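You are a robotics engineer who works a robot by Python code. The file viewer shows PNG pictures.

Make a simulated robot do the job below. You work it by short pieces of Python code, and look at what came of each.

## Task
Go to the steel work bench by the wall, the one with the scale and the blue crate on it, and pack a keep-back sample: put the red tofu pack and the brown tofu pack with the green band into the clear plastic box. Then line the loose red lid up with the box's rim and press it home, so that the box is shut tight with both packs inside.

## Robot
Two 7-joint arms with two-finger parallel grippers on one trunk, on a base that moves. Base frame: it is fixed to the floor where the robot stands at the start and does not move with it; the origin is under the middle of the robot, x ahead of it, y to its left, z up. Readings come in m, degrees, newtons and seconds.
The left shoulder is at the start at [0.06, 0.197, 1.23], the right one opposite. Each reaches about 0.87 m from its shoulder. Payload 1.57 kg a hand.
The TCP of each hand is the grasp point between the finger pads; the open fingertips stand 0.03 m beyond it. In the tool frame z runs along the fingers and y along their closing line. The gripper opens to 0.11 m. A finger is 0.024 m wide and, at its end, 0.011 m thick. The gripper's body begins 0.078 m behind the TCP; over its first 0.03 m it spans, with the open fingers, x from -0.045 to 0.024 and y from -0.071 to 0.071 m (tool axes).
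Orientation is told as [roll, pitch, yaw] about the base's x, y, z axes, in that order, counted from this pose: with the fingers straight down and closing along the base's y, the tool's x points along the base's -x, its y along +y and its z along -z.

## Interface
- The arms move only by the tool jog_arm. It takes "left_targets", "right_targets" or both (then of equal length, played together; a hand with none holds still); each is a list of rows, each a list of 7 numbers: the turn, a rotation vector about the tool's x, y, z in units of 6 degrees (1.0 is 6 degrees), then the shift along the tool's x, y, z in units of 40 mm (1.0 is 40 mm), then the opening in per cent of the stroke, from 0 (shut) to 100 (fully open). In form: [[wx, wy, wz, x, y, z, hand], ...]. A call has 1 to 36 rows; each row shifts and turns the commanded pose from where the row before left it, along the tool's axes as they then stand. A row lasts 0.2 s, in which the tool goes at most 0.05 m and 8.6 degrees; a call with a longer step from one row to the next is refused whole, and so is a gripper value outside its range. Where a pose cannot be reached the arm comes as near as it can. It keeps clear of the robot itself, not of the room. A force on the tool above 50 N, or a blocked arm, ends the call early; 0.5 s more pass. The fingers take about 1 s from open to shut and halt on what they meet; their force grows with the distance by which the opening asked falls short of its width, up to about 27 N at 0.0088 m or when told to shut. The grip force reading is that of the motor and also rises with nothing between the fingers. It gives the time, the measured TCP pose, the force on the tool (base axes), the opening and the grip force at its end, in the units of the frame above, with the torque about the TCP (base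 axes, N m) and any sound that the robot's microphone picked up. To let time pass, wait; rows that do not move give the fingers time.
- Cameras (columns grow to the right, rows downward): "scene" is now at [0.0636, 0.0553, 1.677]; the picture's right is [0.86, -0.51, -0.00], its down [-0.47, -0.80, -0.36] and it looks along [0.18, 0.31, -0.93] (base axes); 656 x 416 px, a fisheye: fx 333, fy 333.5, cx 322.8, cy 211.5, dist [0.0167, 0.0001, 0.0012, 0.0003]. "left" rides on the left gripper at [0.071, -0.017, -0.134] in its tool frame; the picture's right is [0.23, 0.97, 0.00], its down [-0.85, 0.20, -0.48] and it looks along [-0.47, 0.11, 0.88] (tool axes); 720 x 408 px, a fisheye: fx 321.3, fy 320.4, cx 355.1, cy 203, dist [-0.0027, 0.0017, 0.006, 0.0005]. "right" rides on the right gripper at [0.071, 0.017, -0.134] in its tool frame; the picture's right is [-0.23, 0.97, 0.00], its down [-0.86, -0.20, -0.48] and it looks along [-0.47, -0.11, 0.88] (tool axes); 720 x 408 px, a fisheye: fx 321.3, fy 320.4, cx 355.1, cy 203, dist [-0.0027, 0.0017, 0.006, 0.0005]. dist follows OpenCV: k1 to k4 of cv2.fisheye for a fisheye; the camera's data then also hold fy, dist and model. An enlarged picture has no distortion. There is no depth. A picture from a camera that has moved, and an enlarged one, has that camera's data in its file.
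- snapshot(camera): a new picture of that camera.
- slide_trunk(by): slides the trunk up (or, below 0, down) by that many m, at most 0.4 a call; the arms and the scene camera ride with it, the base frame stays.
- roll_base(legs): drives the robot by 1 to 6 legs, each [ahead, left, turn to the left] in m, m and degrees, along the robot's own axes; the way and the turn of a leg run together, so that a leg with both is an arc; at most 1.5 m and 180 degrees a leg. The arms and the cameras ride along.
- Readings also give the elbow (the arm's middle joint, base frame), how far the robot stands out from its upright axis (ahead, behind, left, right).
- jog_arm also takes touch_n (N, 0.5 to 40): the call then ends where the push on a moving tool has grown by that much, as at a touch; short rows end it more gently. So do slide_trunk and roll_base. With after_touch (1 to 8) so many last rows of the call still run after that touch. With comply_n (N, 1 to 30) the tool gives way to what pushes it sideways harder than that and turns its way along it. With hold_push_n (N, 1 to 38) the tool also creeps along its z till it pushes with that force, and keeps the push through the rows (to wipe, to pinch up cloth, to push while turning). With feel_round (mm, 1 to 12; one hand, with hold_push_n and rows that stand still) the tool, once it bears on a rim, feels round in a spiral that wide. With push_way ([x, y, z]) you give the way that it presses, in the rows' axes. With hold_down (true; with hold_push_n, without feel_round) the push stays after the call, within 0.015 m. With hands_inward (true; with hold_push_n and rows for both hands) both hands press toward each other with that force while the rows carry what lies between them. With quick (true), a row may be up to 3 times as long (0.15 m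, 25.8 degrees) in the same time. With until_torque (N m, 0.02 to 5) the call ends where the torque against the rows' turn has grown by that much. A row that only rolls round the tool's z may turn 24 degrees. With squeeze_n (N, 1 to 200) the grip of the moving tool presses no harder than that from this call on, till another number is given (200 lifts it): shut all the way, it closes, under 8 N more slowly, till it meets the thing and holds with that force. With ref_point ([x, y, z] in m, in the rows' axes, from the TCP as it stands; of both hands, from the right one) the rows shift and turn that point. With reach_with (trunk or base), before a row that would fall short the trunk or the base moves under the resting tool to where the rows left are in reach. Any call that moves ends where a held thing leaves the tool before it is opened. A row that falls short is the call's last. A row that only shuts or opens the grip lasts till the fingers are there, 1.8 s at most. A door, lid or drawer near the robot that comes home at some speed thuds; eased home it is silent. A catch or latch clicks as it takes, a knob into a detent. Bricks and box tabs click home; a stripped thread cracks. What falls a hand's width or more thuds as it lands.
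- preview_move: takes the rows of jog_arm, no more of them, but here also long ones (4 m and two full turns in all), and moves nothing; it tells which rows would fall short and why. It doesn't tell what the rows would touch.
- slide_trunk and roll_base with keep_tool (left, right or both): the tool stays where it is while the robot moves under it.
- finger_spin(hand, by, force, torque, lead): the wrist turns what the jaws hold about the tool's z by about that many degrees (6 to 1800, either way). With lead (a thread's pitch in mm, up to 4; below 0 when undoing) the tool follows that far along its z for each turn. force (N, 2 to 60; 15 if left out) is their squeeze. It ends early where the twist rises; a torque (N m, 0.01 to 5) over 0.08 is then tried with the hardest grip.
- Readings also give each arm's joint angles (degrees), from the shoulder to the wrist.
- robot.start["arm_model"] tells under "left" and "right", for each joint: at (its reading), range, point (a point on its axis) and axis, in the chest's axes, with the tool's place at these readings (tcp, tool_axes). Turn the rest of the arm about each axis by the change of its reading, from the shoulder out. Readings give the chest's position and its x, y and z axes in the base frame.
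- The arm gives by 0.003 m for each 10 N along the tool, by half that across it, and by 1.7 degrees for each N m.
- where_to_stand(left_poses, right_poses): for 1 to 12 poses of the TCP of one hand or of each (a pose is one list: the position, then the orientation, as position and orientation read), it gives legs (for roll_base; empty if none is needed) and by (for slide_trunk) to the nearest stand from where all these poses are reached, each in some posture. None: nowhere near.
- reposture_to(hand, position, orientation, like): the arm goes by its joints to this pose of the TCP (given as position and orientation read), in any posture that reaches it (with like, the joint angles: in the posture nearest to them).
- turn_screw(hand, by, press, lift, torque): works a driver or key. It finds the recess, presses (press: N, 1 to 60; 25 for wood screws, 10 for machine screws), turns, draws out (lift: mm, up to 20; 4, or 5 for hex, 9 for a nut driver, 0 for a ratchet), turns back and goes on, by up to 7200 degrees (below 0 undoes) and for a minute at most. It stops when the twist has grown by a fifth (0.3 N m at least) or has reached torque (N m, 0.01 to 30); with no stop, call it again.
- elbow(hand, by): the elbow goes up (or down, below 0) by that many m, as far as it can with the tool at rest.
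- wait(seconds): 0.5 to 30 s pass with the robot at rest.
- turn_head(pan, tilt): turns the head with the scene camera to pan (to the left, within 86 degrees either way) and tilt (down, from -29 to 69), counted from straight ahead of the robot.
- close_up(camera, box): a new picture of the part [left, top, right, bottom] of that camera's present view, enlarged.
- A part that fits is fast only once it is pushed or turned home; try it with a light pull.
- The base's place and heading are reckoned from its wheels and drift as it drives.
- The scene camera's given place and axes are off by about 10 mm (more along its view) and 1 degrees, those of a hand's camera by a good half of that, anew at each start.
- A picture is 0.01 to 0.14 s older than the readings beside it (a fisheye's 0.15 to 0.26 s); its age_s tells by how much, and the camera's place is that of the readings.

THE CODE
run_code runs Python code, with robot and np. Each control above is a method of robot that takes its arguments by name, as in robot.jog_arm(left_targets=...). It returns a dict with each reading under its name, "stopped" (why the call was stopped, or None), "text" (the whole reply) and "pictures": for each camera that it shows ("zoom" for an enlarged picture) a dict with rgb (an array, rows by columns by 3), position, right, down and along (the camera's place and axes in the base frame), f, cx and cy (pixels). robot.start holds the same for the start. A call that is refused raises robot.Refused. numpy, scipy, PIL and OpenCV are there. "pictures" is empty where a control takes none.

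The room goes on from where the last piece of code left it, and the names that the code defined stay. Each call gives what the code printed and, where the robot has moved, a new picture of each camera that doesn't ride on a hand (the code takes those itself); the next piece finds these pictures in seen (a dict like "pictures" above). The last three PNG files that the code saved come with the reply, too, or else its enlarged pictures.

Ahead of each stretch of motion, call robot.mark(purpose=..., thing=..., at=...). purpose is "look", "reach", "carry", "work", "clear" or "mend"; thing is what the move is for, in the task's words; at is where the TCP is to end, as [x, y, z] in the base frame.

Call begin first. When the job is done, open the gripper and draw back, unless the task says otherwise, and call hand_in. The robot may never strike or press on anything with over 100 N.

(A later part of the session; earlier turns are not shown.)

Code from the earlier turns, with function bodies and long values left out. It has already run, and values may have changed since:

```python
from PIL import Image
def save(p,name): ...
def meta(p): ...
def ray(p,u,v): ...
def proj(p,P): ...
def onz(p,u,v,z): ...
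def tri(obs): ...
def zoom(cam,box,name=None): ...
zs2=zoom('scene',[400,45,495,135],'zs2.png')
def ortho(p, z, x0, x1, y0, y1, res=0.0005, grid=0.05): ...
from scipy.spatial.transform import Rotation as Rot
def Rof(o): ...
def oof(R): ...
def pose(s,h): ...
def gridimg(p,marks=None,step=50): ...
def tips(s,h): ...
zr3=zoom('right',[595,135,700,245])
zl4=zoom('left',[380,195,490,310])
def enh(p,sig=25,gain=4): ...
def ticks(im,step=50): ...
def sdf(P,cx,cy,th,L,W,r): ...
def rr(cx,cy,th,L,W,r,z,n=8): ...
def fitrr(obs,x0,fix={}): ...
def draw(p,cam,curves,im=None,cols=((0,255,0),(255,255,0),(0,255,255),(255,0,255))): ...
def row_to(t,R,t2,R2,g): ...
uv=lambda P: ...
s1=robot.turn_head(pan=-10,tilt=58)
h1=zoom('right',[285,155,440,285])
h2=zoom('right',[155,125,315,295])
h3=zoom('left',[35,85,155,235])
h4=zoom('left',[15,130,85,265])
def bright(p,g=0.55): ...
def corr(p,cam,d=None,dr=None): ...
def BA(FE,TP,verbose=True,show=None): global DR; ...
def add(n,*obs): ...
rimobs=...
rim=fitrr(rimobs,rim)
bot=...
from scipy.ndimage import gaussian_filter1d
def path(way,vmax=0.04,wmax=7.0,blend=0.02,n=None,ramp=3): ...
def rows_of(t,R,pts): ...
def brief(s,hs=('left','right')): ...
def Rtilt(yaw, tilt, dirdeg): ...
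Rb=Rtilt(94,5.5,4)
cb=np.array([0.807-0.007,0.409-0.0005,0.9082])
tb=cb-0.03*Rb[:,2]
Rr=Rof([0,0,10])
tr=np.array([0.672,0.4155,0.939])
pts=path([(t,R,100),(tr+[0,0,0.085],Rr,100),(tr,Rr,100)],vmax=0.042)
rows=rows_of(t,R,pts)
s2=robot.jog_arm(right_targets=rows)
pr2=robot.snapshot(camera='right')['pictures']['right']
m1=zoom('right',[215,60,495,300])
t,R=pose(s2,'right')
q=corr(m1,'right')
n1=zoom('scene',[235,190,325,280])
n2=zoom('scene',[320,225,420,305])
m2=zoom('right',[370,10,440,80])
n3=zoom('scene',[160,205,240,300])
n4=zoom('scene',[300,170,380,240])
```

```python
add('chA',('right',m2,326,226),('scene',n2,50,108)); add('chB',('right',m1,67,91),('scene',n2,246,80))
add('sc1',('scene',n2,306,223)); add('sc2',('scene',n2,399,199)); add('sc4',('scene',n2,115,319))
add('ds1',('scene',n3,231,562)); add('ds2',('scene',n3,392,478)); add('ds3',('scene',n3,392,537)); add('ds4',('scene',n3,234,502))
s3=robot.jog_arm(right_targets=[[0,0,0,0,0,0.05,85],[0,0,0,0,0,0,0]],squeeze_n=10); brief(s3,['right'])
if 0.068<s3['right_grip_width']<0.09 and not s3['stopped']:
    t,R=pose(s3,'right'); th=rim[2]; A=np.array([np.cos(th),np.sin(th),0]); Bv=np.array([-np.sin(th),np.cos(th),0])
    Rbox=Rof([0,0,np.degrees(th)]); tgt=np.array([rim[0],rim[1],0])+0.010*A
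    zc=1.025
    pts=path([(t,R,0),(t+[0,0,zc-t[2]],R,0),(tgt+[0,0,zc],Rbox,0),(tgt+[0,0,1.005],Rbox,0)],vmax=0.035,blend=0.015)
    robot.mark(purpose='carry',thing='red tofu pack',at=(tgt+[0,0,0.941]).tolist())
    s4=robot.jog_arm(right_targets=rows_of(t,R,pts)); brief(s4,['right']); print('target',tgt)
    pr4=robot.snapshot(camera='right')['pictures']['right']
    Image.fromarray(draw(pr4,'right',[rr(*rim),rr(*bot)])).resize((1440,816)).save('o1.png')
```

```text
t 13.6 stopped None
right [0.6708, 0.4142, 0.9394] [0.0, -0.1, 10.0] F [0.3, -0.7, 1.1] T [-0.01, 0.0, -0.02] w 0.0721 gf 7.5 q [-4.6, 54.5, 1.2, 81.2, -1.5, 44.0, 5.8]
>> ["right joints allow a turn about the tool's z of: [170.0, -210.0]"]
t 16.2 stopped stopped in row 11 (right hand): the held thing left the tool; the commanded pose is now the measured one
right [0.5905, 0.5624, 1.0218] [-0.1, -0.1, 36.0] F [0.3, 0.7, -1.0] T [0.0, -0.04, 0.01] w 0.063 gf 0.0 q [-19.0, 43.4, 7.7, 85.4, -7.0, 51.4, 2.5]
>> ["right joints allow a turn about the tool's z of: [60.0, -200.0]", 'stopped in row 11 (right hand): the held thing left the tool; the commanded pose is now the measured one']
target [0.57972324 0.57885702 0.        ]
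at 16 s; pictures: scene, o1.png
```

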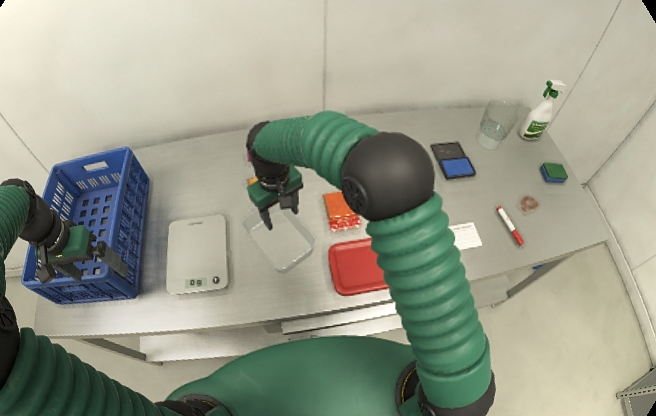

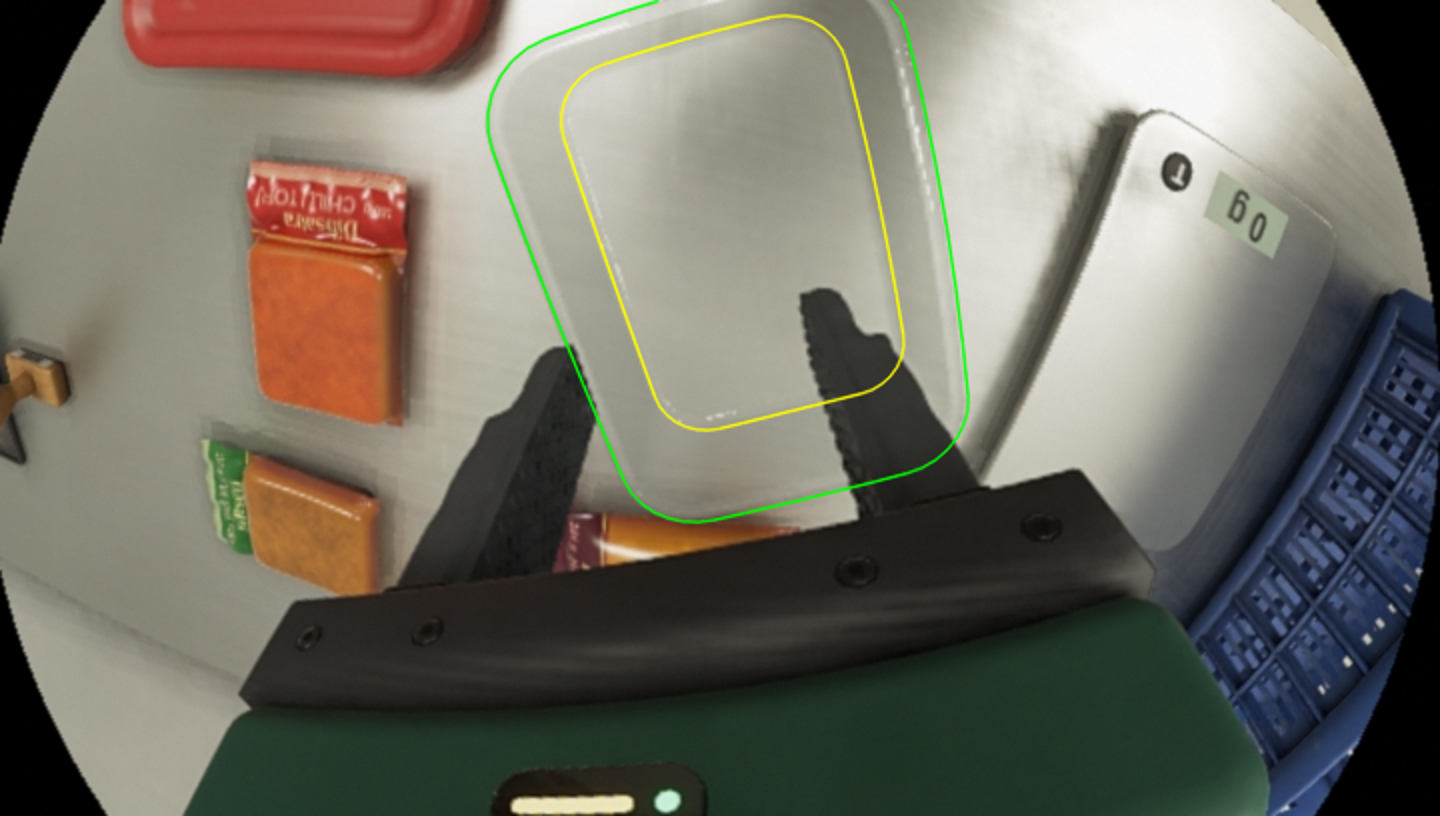

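```python
a1=zoom('right',[110,65,220,225]); a2=zoom('right',[90,205,200,305]); a3=zoom('right',[235,0,495,270]); a4=zoom('scene',[305,175,385,245])
Image.fromarray(np.hstack([ticks(a1['rgb']),ticks(a2['rgb'])])).save('o1.png')
Image.fromarray(np.hstack([ortho(corr(a1,'right'),0.9235,0.58,0.86,0.32,0.48,0.0004,0.02),ortho(corr(a2,'right'),0.9235,0.58,0.86,0.32,0.48,0.0004,0.02),ortho(corr(a4,'scene'),0.9235,0.58,0.86,0.32,0.48,0.0004,0.02)])).save('o2.png')
Image.fromarray(draw(a3,'right',[rr(*rim),rr(*bot)],ticks(enh(a3)))).save('o3.png')
```

```text
at 19 s; pictures: o1.png, o2.png, o3.png
```

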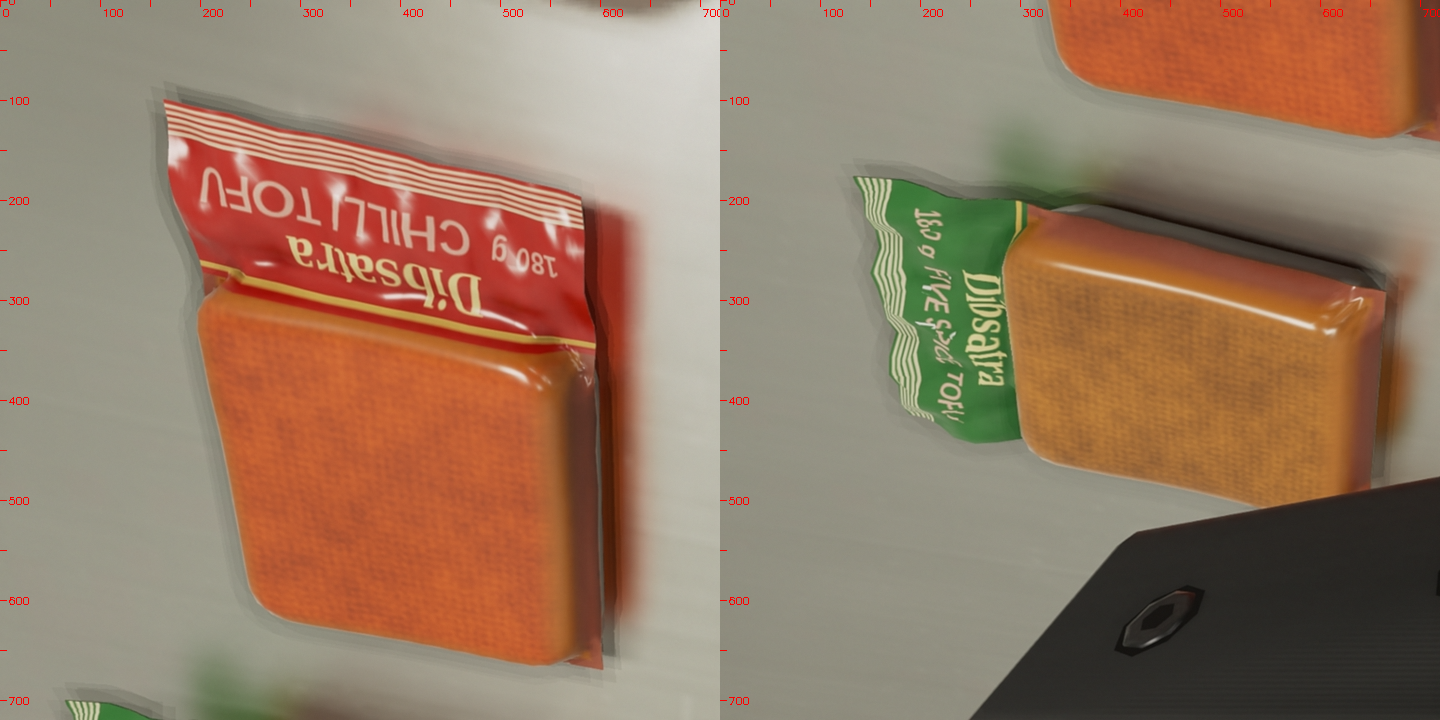

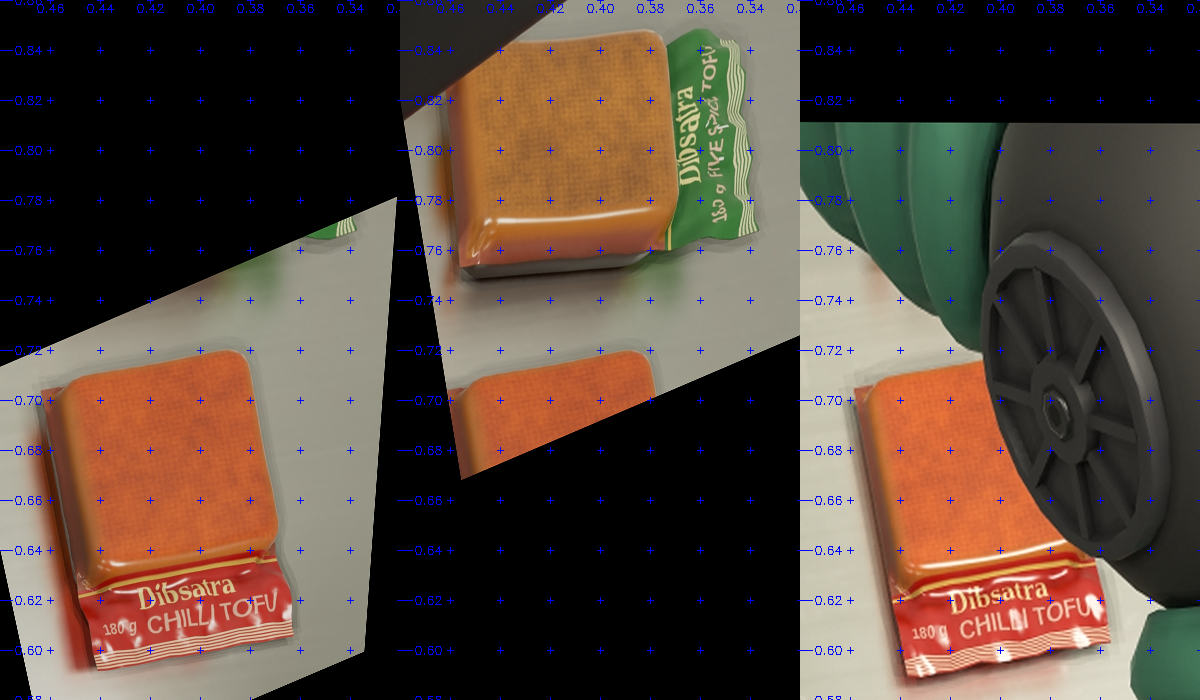

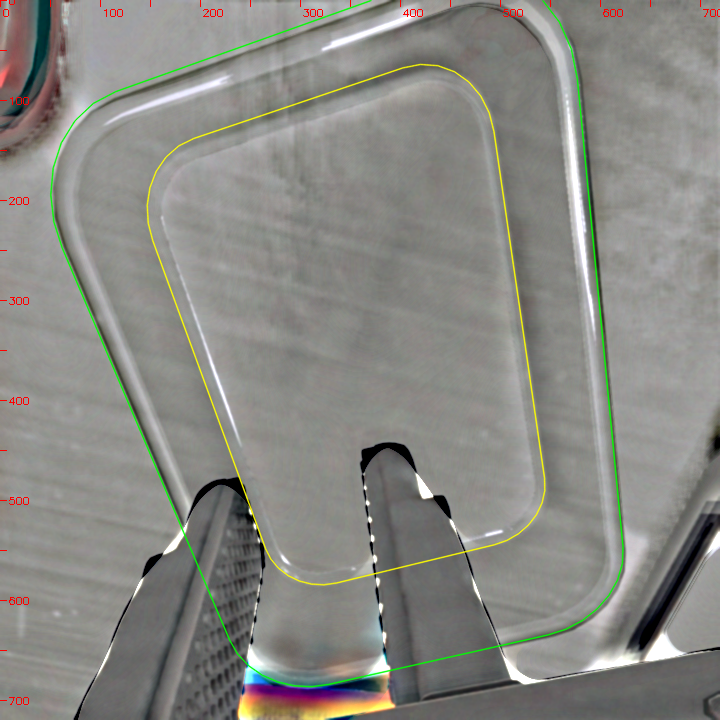

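```python
add('bwA',('right',a2,133,177)); add('bwB',('right',a2,665,291))
t,R=pose(s4,'right')
Rr=Rof([0,0,11]); tr=np.array([0.676,0.412,0.9325])
pts=path([(t,R,30),((t+tr)/2*[1,1,0]+[0,0,1.02],Rof([0,0,23]),92),(tr+[0,0,0.075],Rr,92),(tr,Rr,92)],vmax=0.035,blend=0.015)
robot.mark(purpose='mend',thing='red tofu pack',at=tr.tolist())
s5=robot.jog_arm(right_targets=rows_of(t,R,pts)); brief(s5,['right'])
m3=zoom('right',[215,40,495,300]); save(m3,'o1.png')
```

```text
t 21.3 stopped None
right [0.6759, 0.4111, 0.9346] [-0.1, 0.0, 11.4] F [1.2, -0.5, 0.1] T [-0.04, 0.0, 0.0] w 0.1008 gf 0.0 q [-4.2, 56.0, 1.2, 79.4, -1.6, 44.5, 4.2]
>> ["right joints allow a turn about the tool's z of: [180.0, -210.0]"]
at 21 s; pictures: scene, o1.png
```

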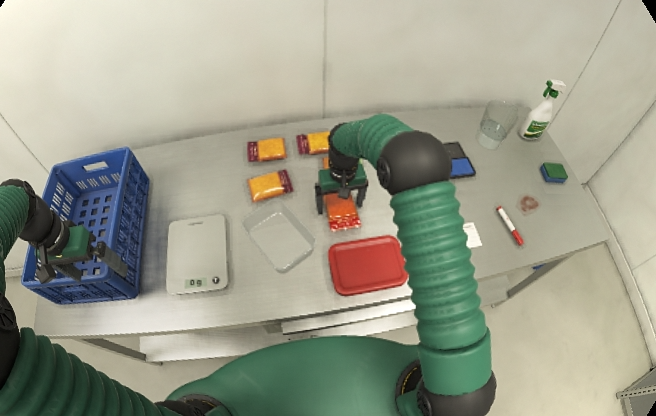

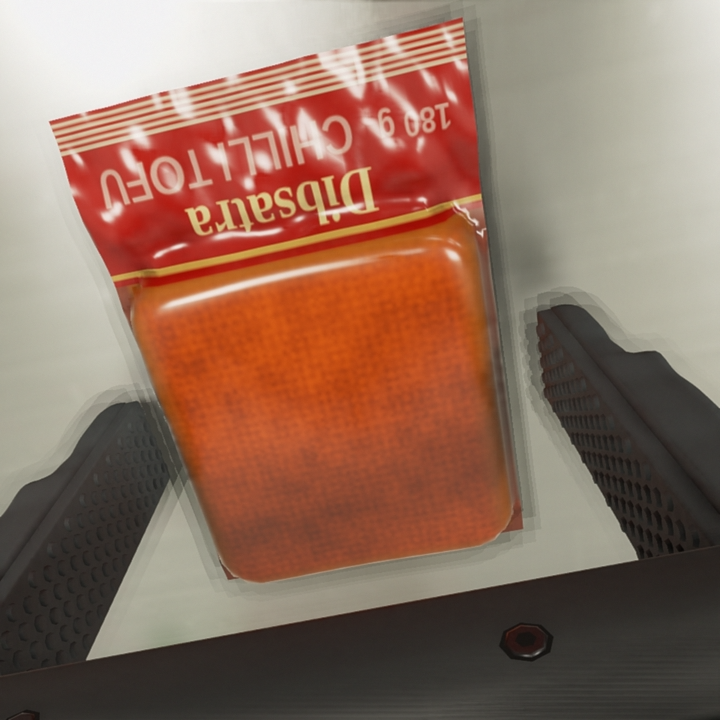

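```python
s6=robot.jog_arm(right_targets=[[0,0,0,0,0,0.065,82],[0,0,0,0,0,0,0],[0,0,0,0,0,0,0]],squeeze_n=20); brief(s6,['right'])
m4=zoom('right',[215,40,495,300]); 
if not s6['stopped'] and s6['right_grip_width']>0.06:
    robot.mark(purpose='carry',thing='red tofu pack',at=(tgt+[0,0,0.935]).tolist())
    s7=robot.jog_arm(right_targets=[[0,0,0,0,0,-d/40,0] for d in(2,5,8,8,5,2)]); brief(s7,['right'])
    m5=zoom('right',[215,40,495,300]); Image.fromarray(np.hstack([m4['rgb'],m5['rgb']])).save('o1.png')
    save(zoom('left',[15,115,85,235]),'o2.png')
```

```text
t 24.1 stopped None
right [0.6764, 0.4117, 0.9322] [-0.3, 0.2, 11.0] F [0.5, -0.3, 1.7] T [-0.02, 0.03, 0.03] w 0.0659 gf 15.3 q [-4.3, 56.5, 1.1, 78.9, -1.6, 44.7, 4.5]
>> ["right joints allow a turn about the tool's z of: [180.0, -210.0]"]
t 25.7 stopped None
right [0.6776, 0.4104, 0.9596] [-0.3, 0.2, 11.0] F [0.2, -0.8, -2.1] T [0.01, -0.02, 0.01] w 0.0659 gf 15.4 q [-4.2, 53.0, 1.1, 79.5, -1.5, 47.6, 4.4]
>> ["right joints allow a turn about the tool's z of: [180.0, -210.0]"]
at 26 s; pictures: scene, o1.png, o2.png
```

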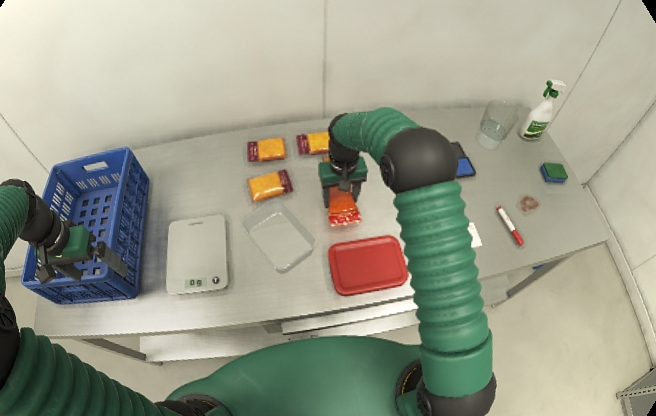

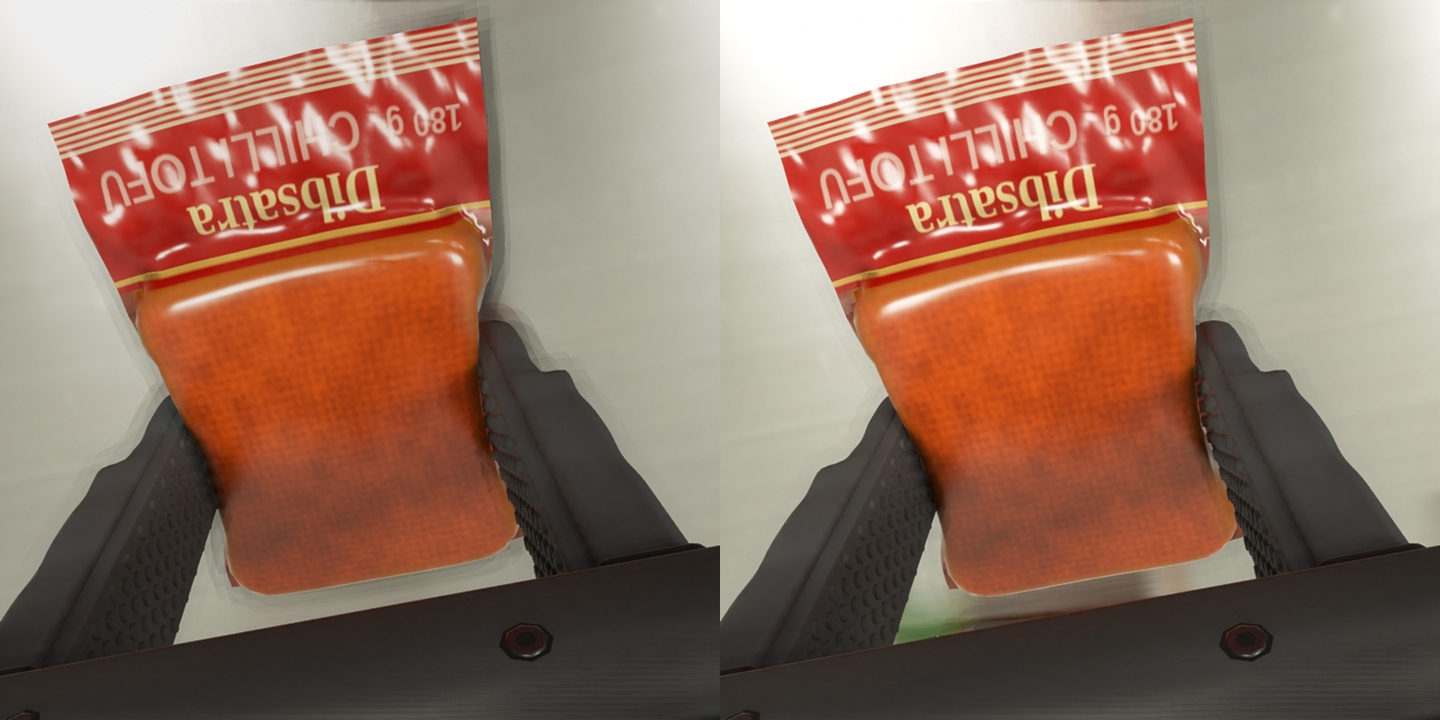

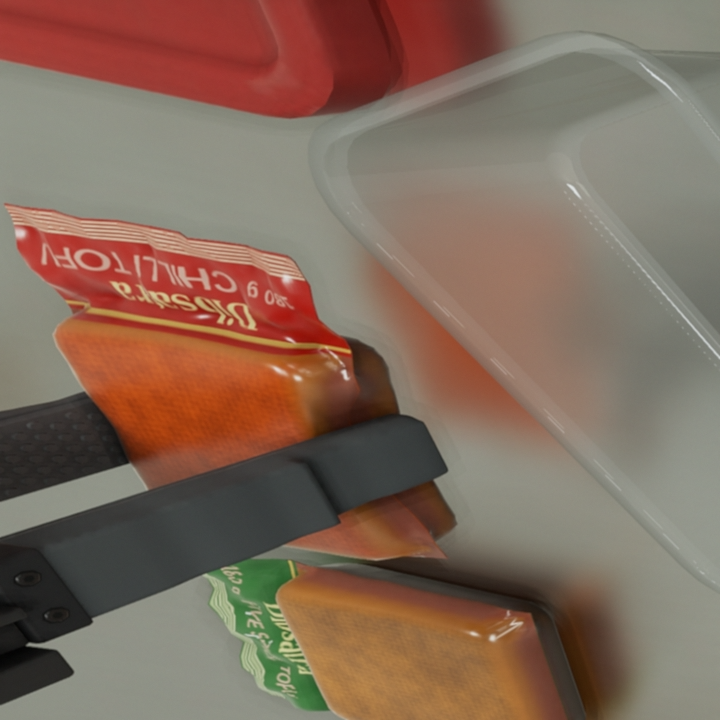

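```python
t,R=pose(s7,'right'); zc=1.02
pts=path([(t,R,0),(t+[0,0,zc-t[2]],R,0),(tgt+[0,0,zc],Rbox,0),(tgt+[0,0,1.0],Rbox,0)],vmax=0.028,blend=0.014)
s8=robot.jog_arm(right_targets=rows_of(t,R,pts)); brief(s8,['right']); print('target',tgt)
m6=zoom('right',[190,0,530,310]); Image.fromarray(draw(m6,'right',[rr(*rim)])).save('o1.png')
save(zoom('left',[35,85,155,235]),'o2.png')
```

```text
t 29.2 stopped None
right [0.5792, 0.5789, 1.0014] [0.0, -0.3, 38.9] F [0.0, 0.7, -1.4] T [0.02, 0.01, 0.02] w 0.0659 gf 15.7 q [-21.1, 45.5, 8.1, 86.0, -7.6, 48.6, 2.4]
>> ["right joints allow a turn about the tool's z of: [50.0, -200.0]"]
target [0.57972324 0.57885702 0.        ]
at 29 s; pictures: scene, o1.png, o2.png
```

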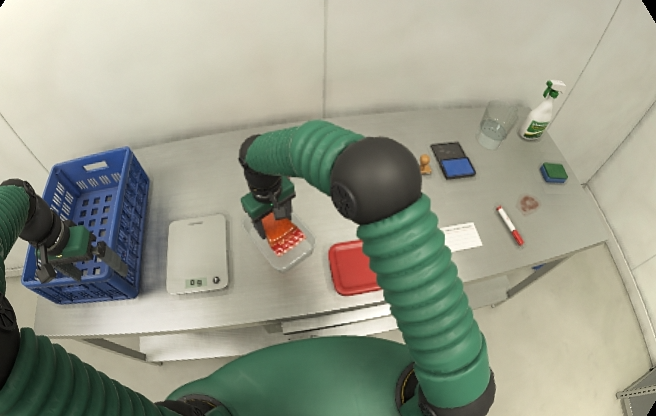

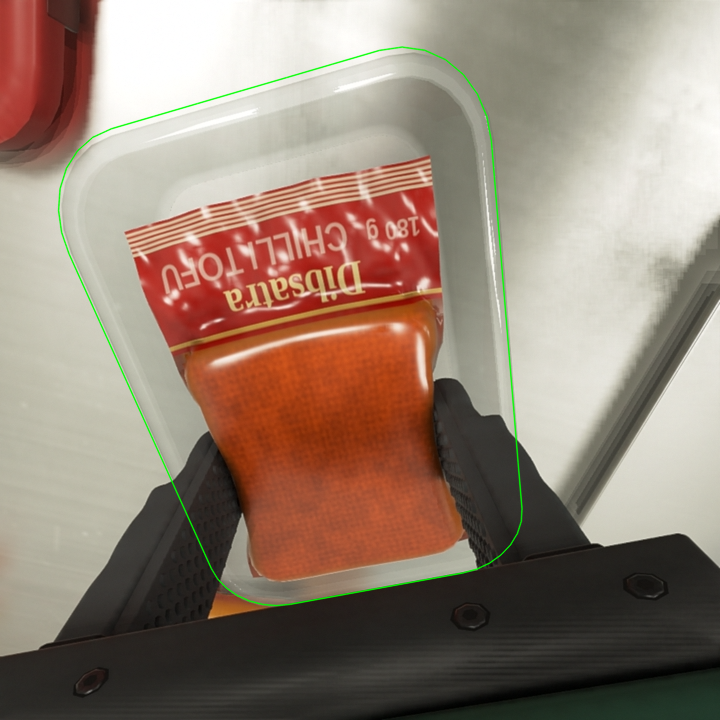

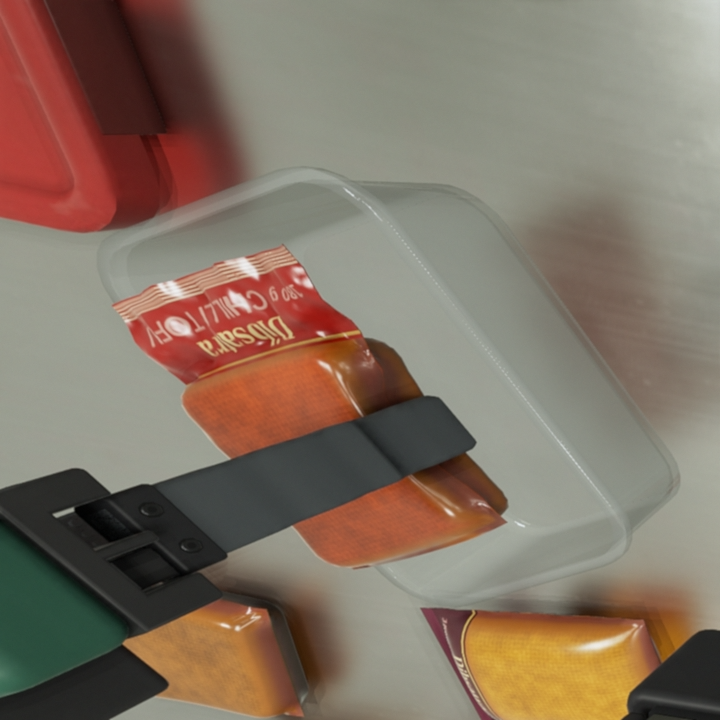

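```python
t,R=pose(s8,'right')
pts=path([(t,R,0),(tgt+[0,0,0.9355],Rbox,0)],vmax=0.016,ramp=2.5)
s9=robot.jog_arm(right_targets=rows_of(t,R,pts)); brief(s9,['right'])
if not s9['stopped'] and s9['right_ft_force'][2]<8:
    robot.mark(purpose='clear',thing='red tofu pack',at=(tgt+[0,0,1.02]).tolist())
    s10=robot.jog_arm(right_targets=[[0,0,0,0,0,0,76]]); brief(s10,['right'])
m7=zoom('right',[150,0,570,310]); Image.fromarray(draw(m7,'right',[rr(*rim)])).save('o1.png')
save(zoom('left',[35,85,155,235]),'o2.png')
```

```text
t 30.8 stopped None
right [0.5788, 0.5797, 0.9364] [0.0, 0.0, 39.0] F [-0.1, -0.2, 0.7] T [-0.02, 0.08, 0.01] w 0.0662 gf 15.2 q [-21.8, 53.5, 7.1, 84.7, -8.5, 42.2, 2.9]
>> ["right joints allow a turn about the tool's z of: [40.0, -210.0]"]
t 31.4 stopped None
right [0.5784, 0.5794, 0.935] [0.0, 0.1, 39.0] F [0.0, 0.8, 0.3] T [-0.03, -0.01, -0.05] w 0.0829 gf 0.0 q [-21.9, 53.7, 7.1, 84.6, -8.5, 42.2, 2.9]
>> ["right joints allow a turn about the tool's z of: [40.0, -210.0]"]
at 31 s; pictures: scene, o1.png, o2.png
```

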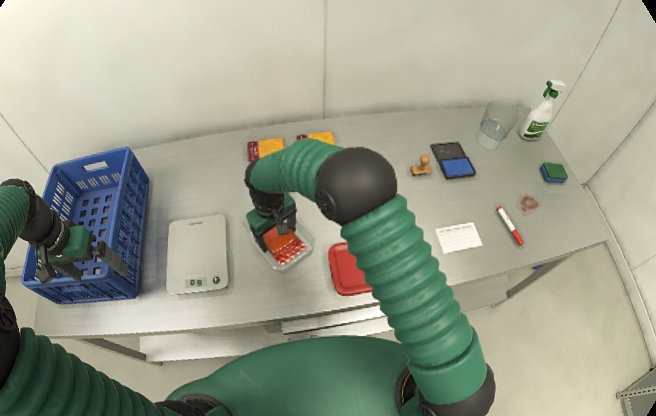

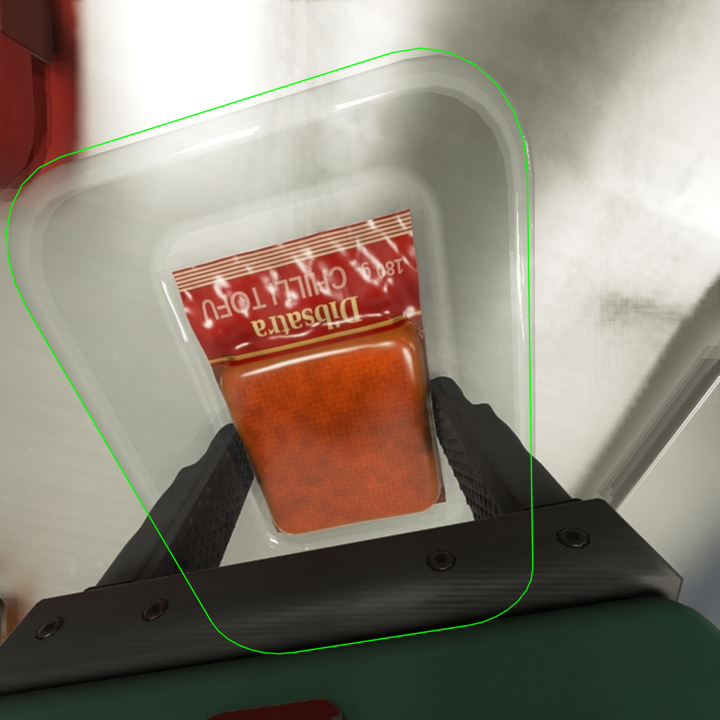

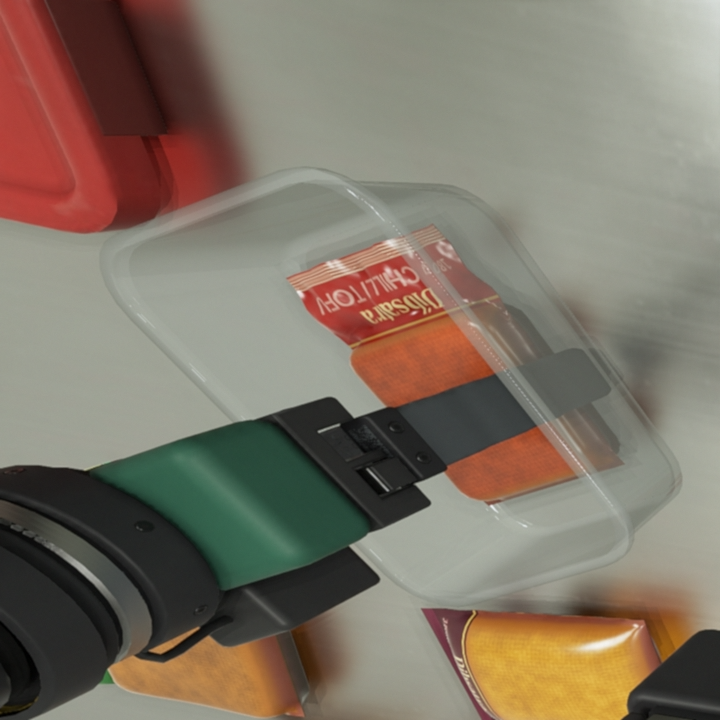

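```python
t,R=pose(s10,'right')
H=np.array([np.cos(np.radians(9.7)),np.sin(np.radians(9.7)),0])
Rb=Rtilt(94,1.2,4); tb=np.array([0.803,0.4095,0.9325])
hov=tb-0.023*H+[0,0,0.06]
up=path([(t,R,76),(t+[0,0,0.065],R,76),(t+[0.02,-0.015,0.095],Rof([0,0,43]),80),(hov+[-0.02,0.015,0.03],Rtilt(89,1.2,4),96),(hov,Rb,96)],vmax=0.036,blend=0.012)
rows=rows_of(t,R,up); print(len(rows),robot.preview_move(right_targets=rows)['text'])
robot.mark(purpose='reach',thing='brown tofu pack with the green band',at=tb.tolist())
s11=robot.jog_arm(right_targets=rows); brief(s11,['right'])
if not s11['stopped']:
    s12=robot.roll_base(legs=[[0.023,0,0]]); brief(s12); print(s12['robot x, y, heading'],s12['chest position'])
m8=zoom('right',[215,40,495,300]); save(m8,'o1.png')
Image.fromarray(ortho(corr(m8,'right'),0.9235,0.72,0.90,0.3,0.48,0.0003,0.02)).save('o2.png')
```

```text
14 every row is in reach
t 35.1 stopped None
right [0.7817, 0.4057, 0.9928] [-1.1, -0.1, 94.1] F [0.5, 0.0, 0.5] T [0.01, -0.01, -0.01] w 0.1049 gf 0.0 q [2.8, 74.4, 18.0, 31.3, -18.0, 74.6, -77.8]
>> ["right joints allow a turn about the tool's z of: [260.0, -100.0]"]
t 36.4 stopped None
left [0.4045, 0.9271, 1.1519] [-0.1, 0.2, 9.5] F [0.1, 0.2, -0.3] T [0.01, 0.01, 0.03] w 0.1099 gf 0.1 q [28.7, 10.1, -5.0, 111.4, 1.1, 58.6, -34.2]
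right [0.8049, 0.4106, 0.9904] [-1.0, -0.1, 94.1] F [-0.3, 0.7, -0.2] T [0.0, -0.04, 0.0] w 0.1049 gf 0.1 q [2.8, 74.1, 18.0, 31.9, -18.0, 74.2, -77.6]
[0.1008, 0.4695, 9.6] [0.1056, 0.472, 1.2295]
at 36 s; pictures: scene, o1.png, o2.png
```

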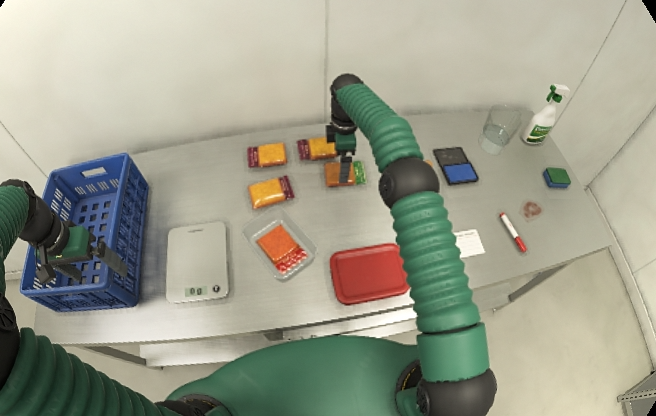

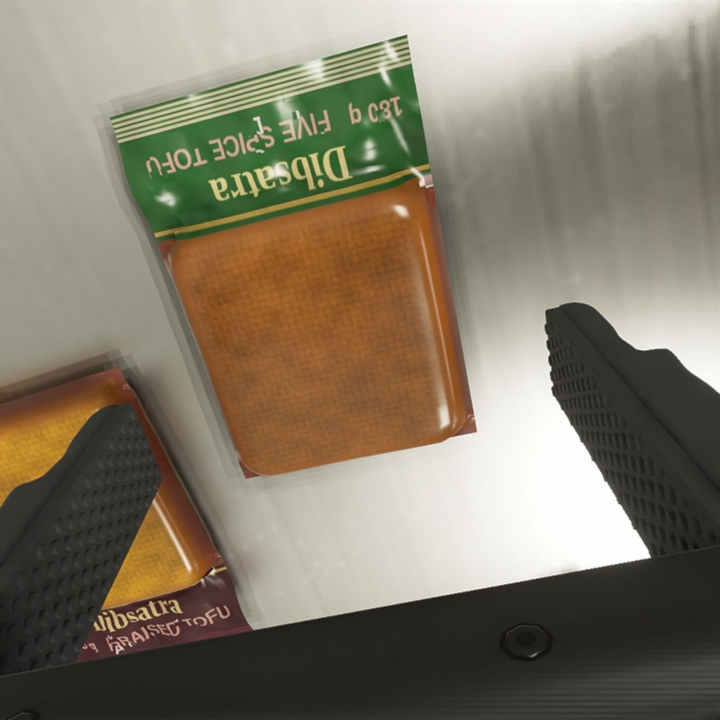

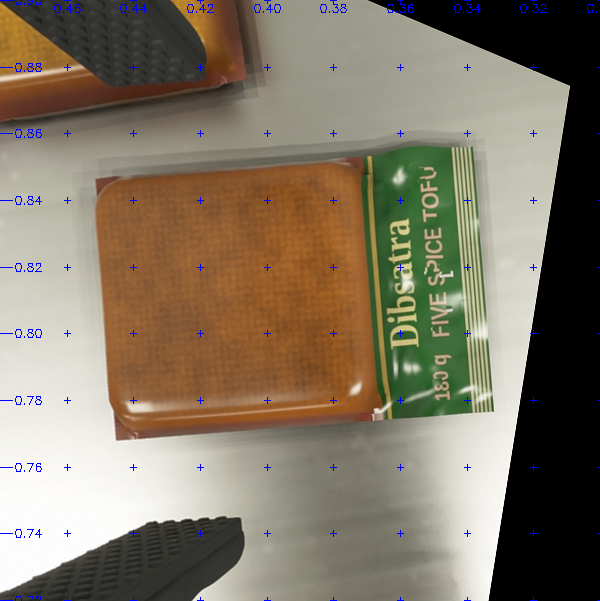

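```python
m8=zoom('right',[215,40,495,300]); q=corr(m8,'right'); t,R=pose(s12,'right')
print(m8['position']-t, R@np.array([0.071,0.017,-0.134]))
for nm,(u,v,zz) in dict(finN=(476,432,0.9115),finF=(246,478,0.9115),yN=(429,165,0.912),yF=(155,236,0.912),brA=(119,368,0.9115),brB=(219,555,0.9115)).items():
    P=onz(q,u,v,zz); print(nm,np.round(P,4),'tool',np.round(R.T@(P-t),4))
save(m8,'o1.png')
tb=np.array([0.806,0.4100,0.9315])
print(robot.preview_move(right_targets=rows_of(t,R,path([(t,R,91),(tb,Rb,91)],vmax=0.02)))['text'])
```

```text
[-0.0141 -0.0733  0.135 ] [-0.01419356 -0.07243339  0.13355878]
finN [0.7671 0.4518 0.9115] tool [-0.0437  0.0362  0.0784]
finF [0.8498 0.4581 0.9115] tool [-0.044  -0.0467  0.0798]
yN [0.7737 0.3643 0.912 ] tool [0.0441 0.0357 0.0777]
yF [0.857  0.3714 0.912 ] tool [ 0.043  -0.0478  0.0792]
brA [0.8815 0.4106 0.9115] tool [ 0.0056 -0.075   0.0802]
brB [0.868  0.4899 0.9115] tool [-0.0745 -0.0672  0.0802]
every row is in reach
at 36 s; pictures: scene, o1.png
```

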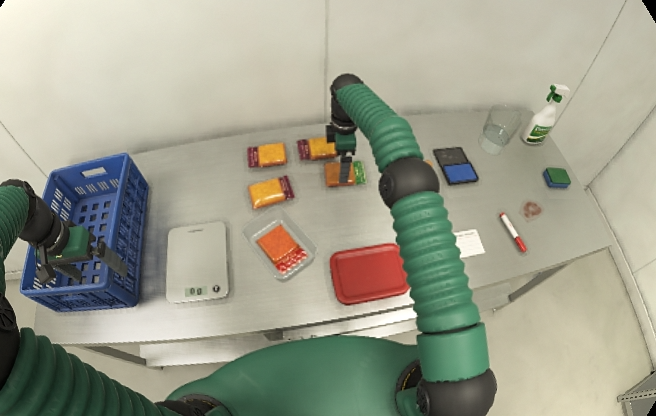

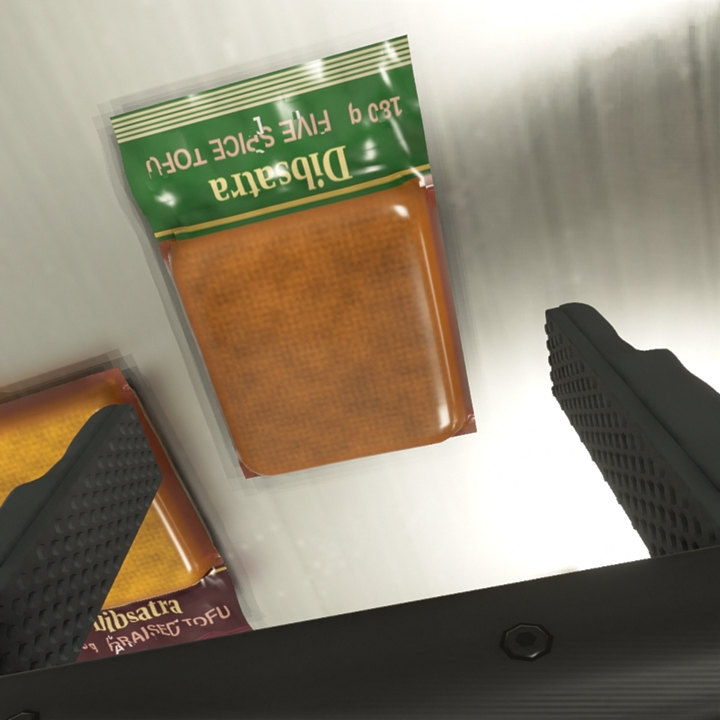

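```python
tb=np.array([0.808,0.411,0.932]); t,R=pose(s12,'right')
rows=rows_of(t,R,path([(t,R,94),(tb+[0,0,0.035],Rb,94),(tb,Rb,94)],vmax=0.02,blend=0.005,ramp=2.5))
print(robot.preview_move(right_targets=rows)['text'])
s13=robot.jog_arm(right_targets=rows); brief(s13,['right'])
m9=zoom('right',[195,30,515,300]); save(m9,'o1.png')
```

```text
every row is in reach
t 37.8 stopped None
right [0.8072, 0.4111, 0.9325] [-1.2, 0.1, 94.0] F [0.5, -0.4, -0.5] T [0.01, -0.01, -0.03] w 0.1029 gf 0.0 q [1.8, 82.8, 17.3, 25.3, -18.3, 71.6, -78.5]
>> ["right joints allow a turn about the tool's z of: [260.0, -90.0]"]
at 38 s; pictures: scene, o1.png
```

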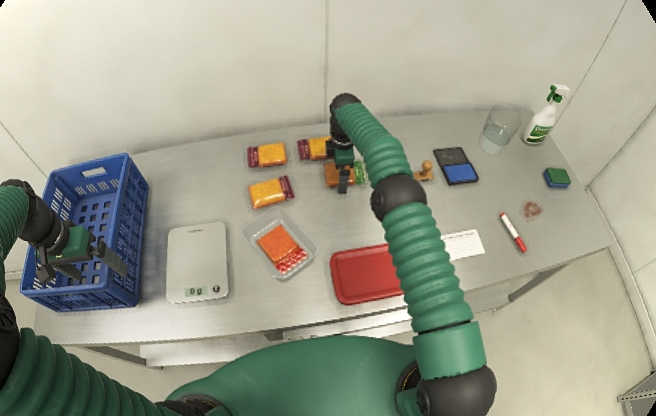

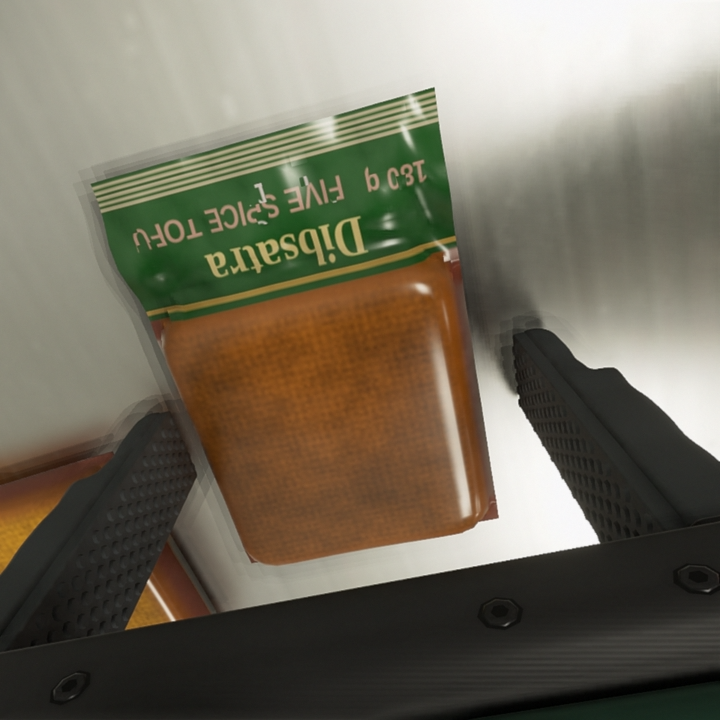

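```python
n5=zoom('scene',[235,198,325,290]); h8=zoom('left',[35,75,160,230])
Image.fromarray(draw(n5,'scene',[rr(*rim),rr(*bot)],ticks(enh(n5)))).save('o1.png')
Image.fromarray(draw(h8,'left',[rr(*rim),rr(*bot)],ticks(enh(h8)))).save('o2.png')
s14=robot.jog_arm(right_targets=[[0,0,0,0,0,0.01,82],[0,0,0,0,0,0,0],[0,0,0,0,0,0,0]],squeeze_n=20); brief(s14,['right'])
m4=zoom('right',[195,30,515,300])
if not s14['stopped'] and s14['right_grip_width']>0.058:
    robot.mark(purpose='carry',thing='brown tofu pack with the green band',at=(tgt+[0,0,0.959]).tolist())
    s15=robot.jog_arm(right_targets=[[0,0,0,0,0,-d/40,0] for d in(2,5,8,8,5,2)]); brief(s15,['right'])
    m5=zoom('right',[195,30,515,300]); Image.fromarray(np.hstack([m4['rgb'],m5['rgb']])).save('o3.png')
```

```text
t 40.4 stopped None
right [0.8077, 0.4115, 0.933] [-1.2, 0.3, 94.0] F [-1.6, -0.5, 1.0] T [0.0, -0.03, -0.01] w 0.0665 gf 15.2 q [1.2, 84.2, 17.3, 22.1, -18.2, 73.4, -79.0]
>> ["right joints allow a turn about the tool's z of: [260.0, -90.0]"]
t 42.2 stopped None
right [0.8067, 0.4088, 0.9638] [-1.1, 0.3, 94.0] F [-0.6, 0.7, -2.0] T [0.01, 0.0, -0.01] w 0.0665 gf 15.4 q [2.1, 78.3, 17.3, 28.7, -18.0, 73.1, -78.0]
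>> ["right joints allow a turn about the tool's z of: [260.0, -100.0]"]
at 42 s; pictures: scene, o1.png, o2.png, o3.png
```

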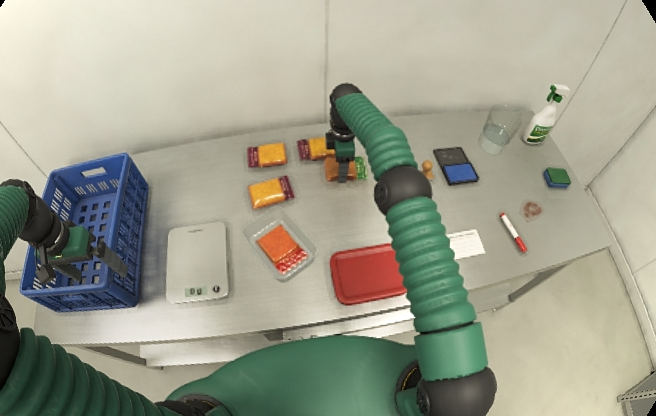

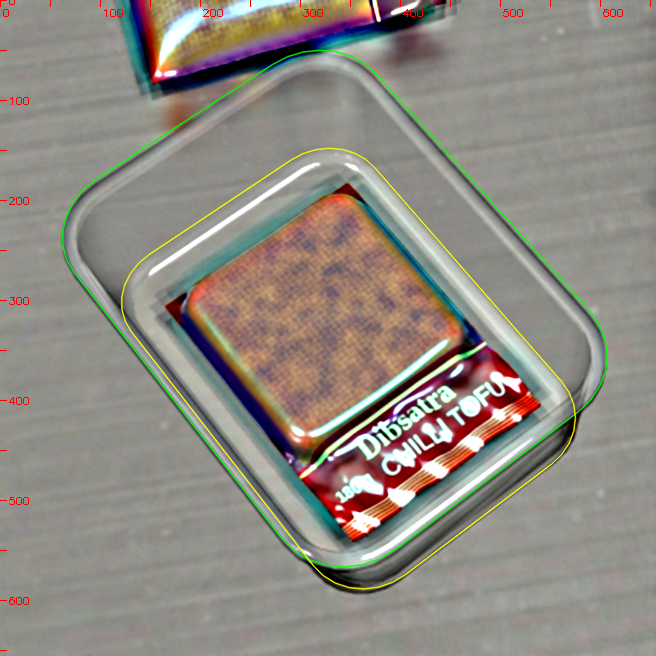

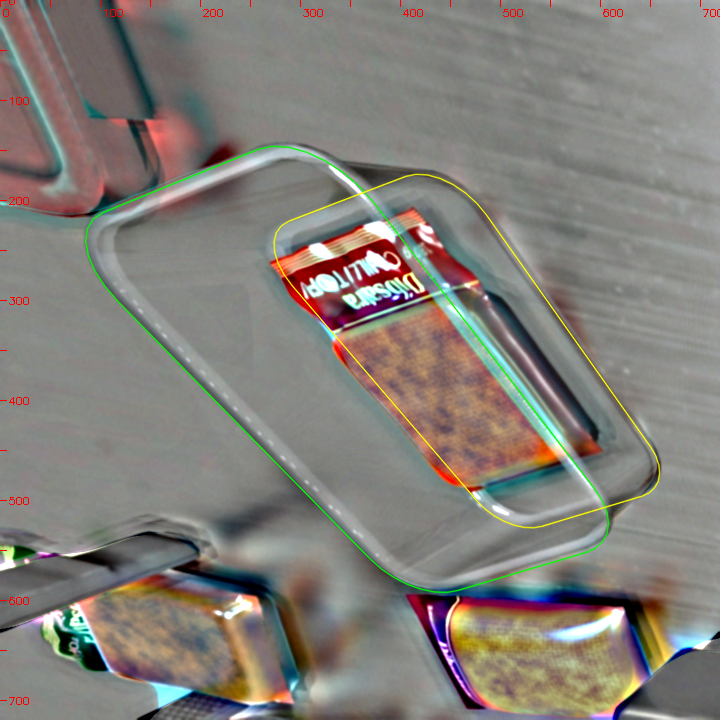

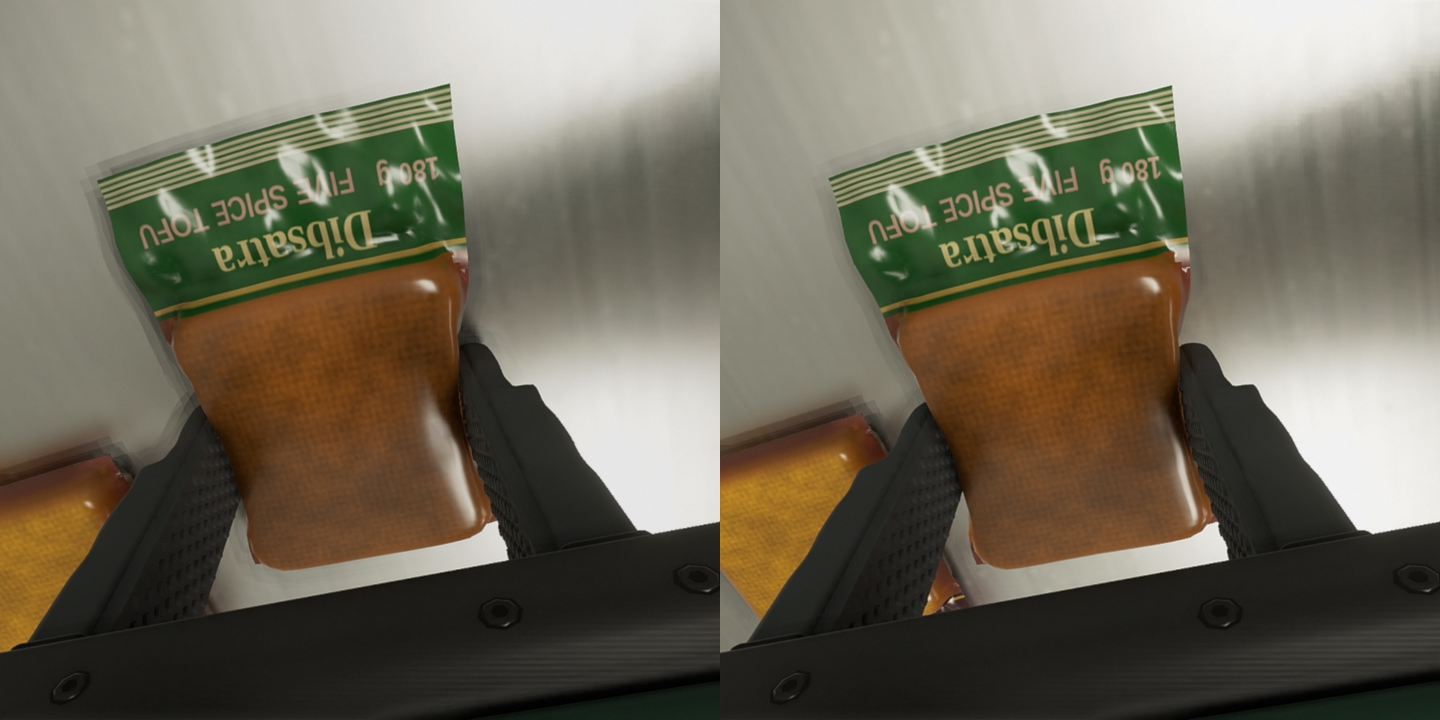

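```python
print('red block centre',onz(corr(n5,'scene'),325,317,0.926))
tg2=np.array([rim[0]-0.001,rim[1]+0.0005,0])+0.012*A
t,R=pose(s15,'right'); zc=1.02
Rbox2=Rot.from_rotvec(A*np.radians(0)).as_matrix()@Rbox
pts=path([(t,R,0),(t+[-0.015,0.01,zc-t[2]],Rtilt(91,1,4),0),(tg2+[0,0,zc],Rbox,0),(tg2+[0,0,1.0],Rbox,0)],vmax=0.03,blend=0.014)
s16=robot.jog_arm(right_targets=rows_of(t,R,pts)); brief(s16,['right']); print('target',tg2)
m6=zoom('right',[190,0,530,310]); Image.fromarray(draw(m6,'right',[rr(*rim)])).save('o1.png')
save(zoom('left',[35,75,160,230]),'o2.png')
```

```text
red block centre [0.57720082 0.57823365 0.926     ]
t 46.2 stopped None
right [0.5797, 0.5852, 0.9988] [0.1, -0.4, 39.1] F [-0.2, 0.1, -2.5] T [0.01, 0.03, 0.0] w 0.0661 gf 15.7 q [-22.9, 43.1, 7.3, 91.2, -6.8, 45.7, 3.3]
>> ["right joints allow a turn about the tool's z of: [30.0, -210.0]"]
target [0.58027837 0.58061463 0.        ]
at 46 s; pictures: scene, o1.png, o2.png
```

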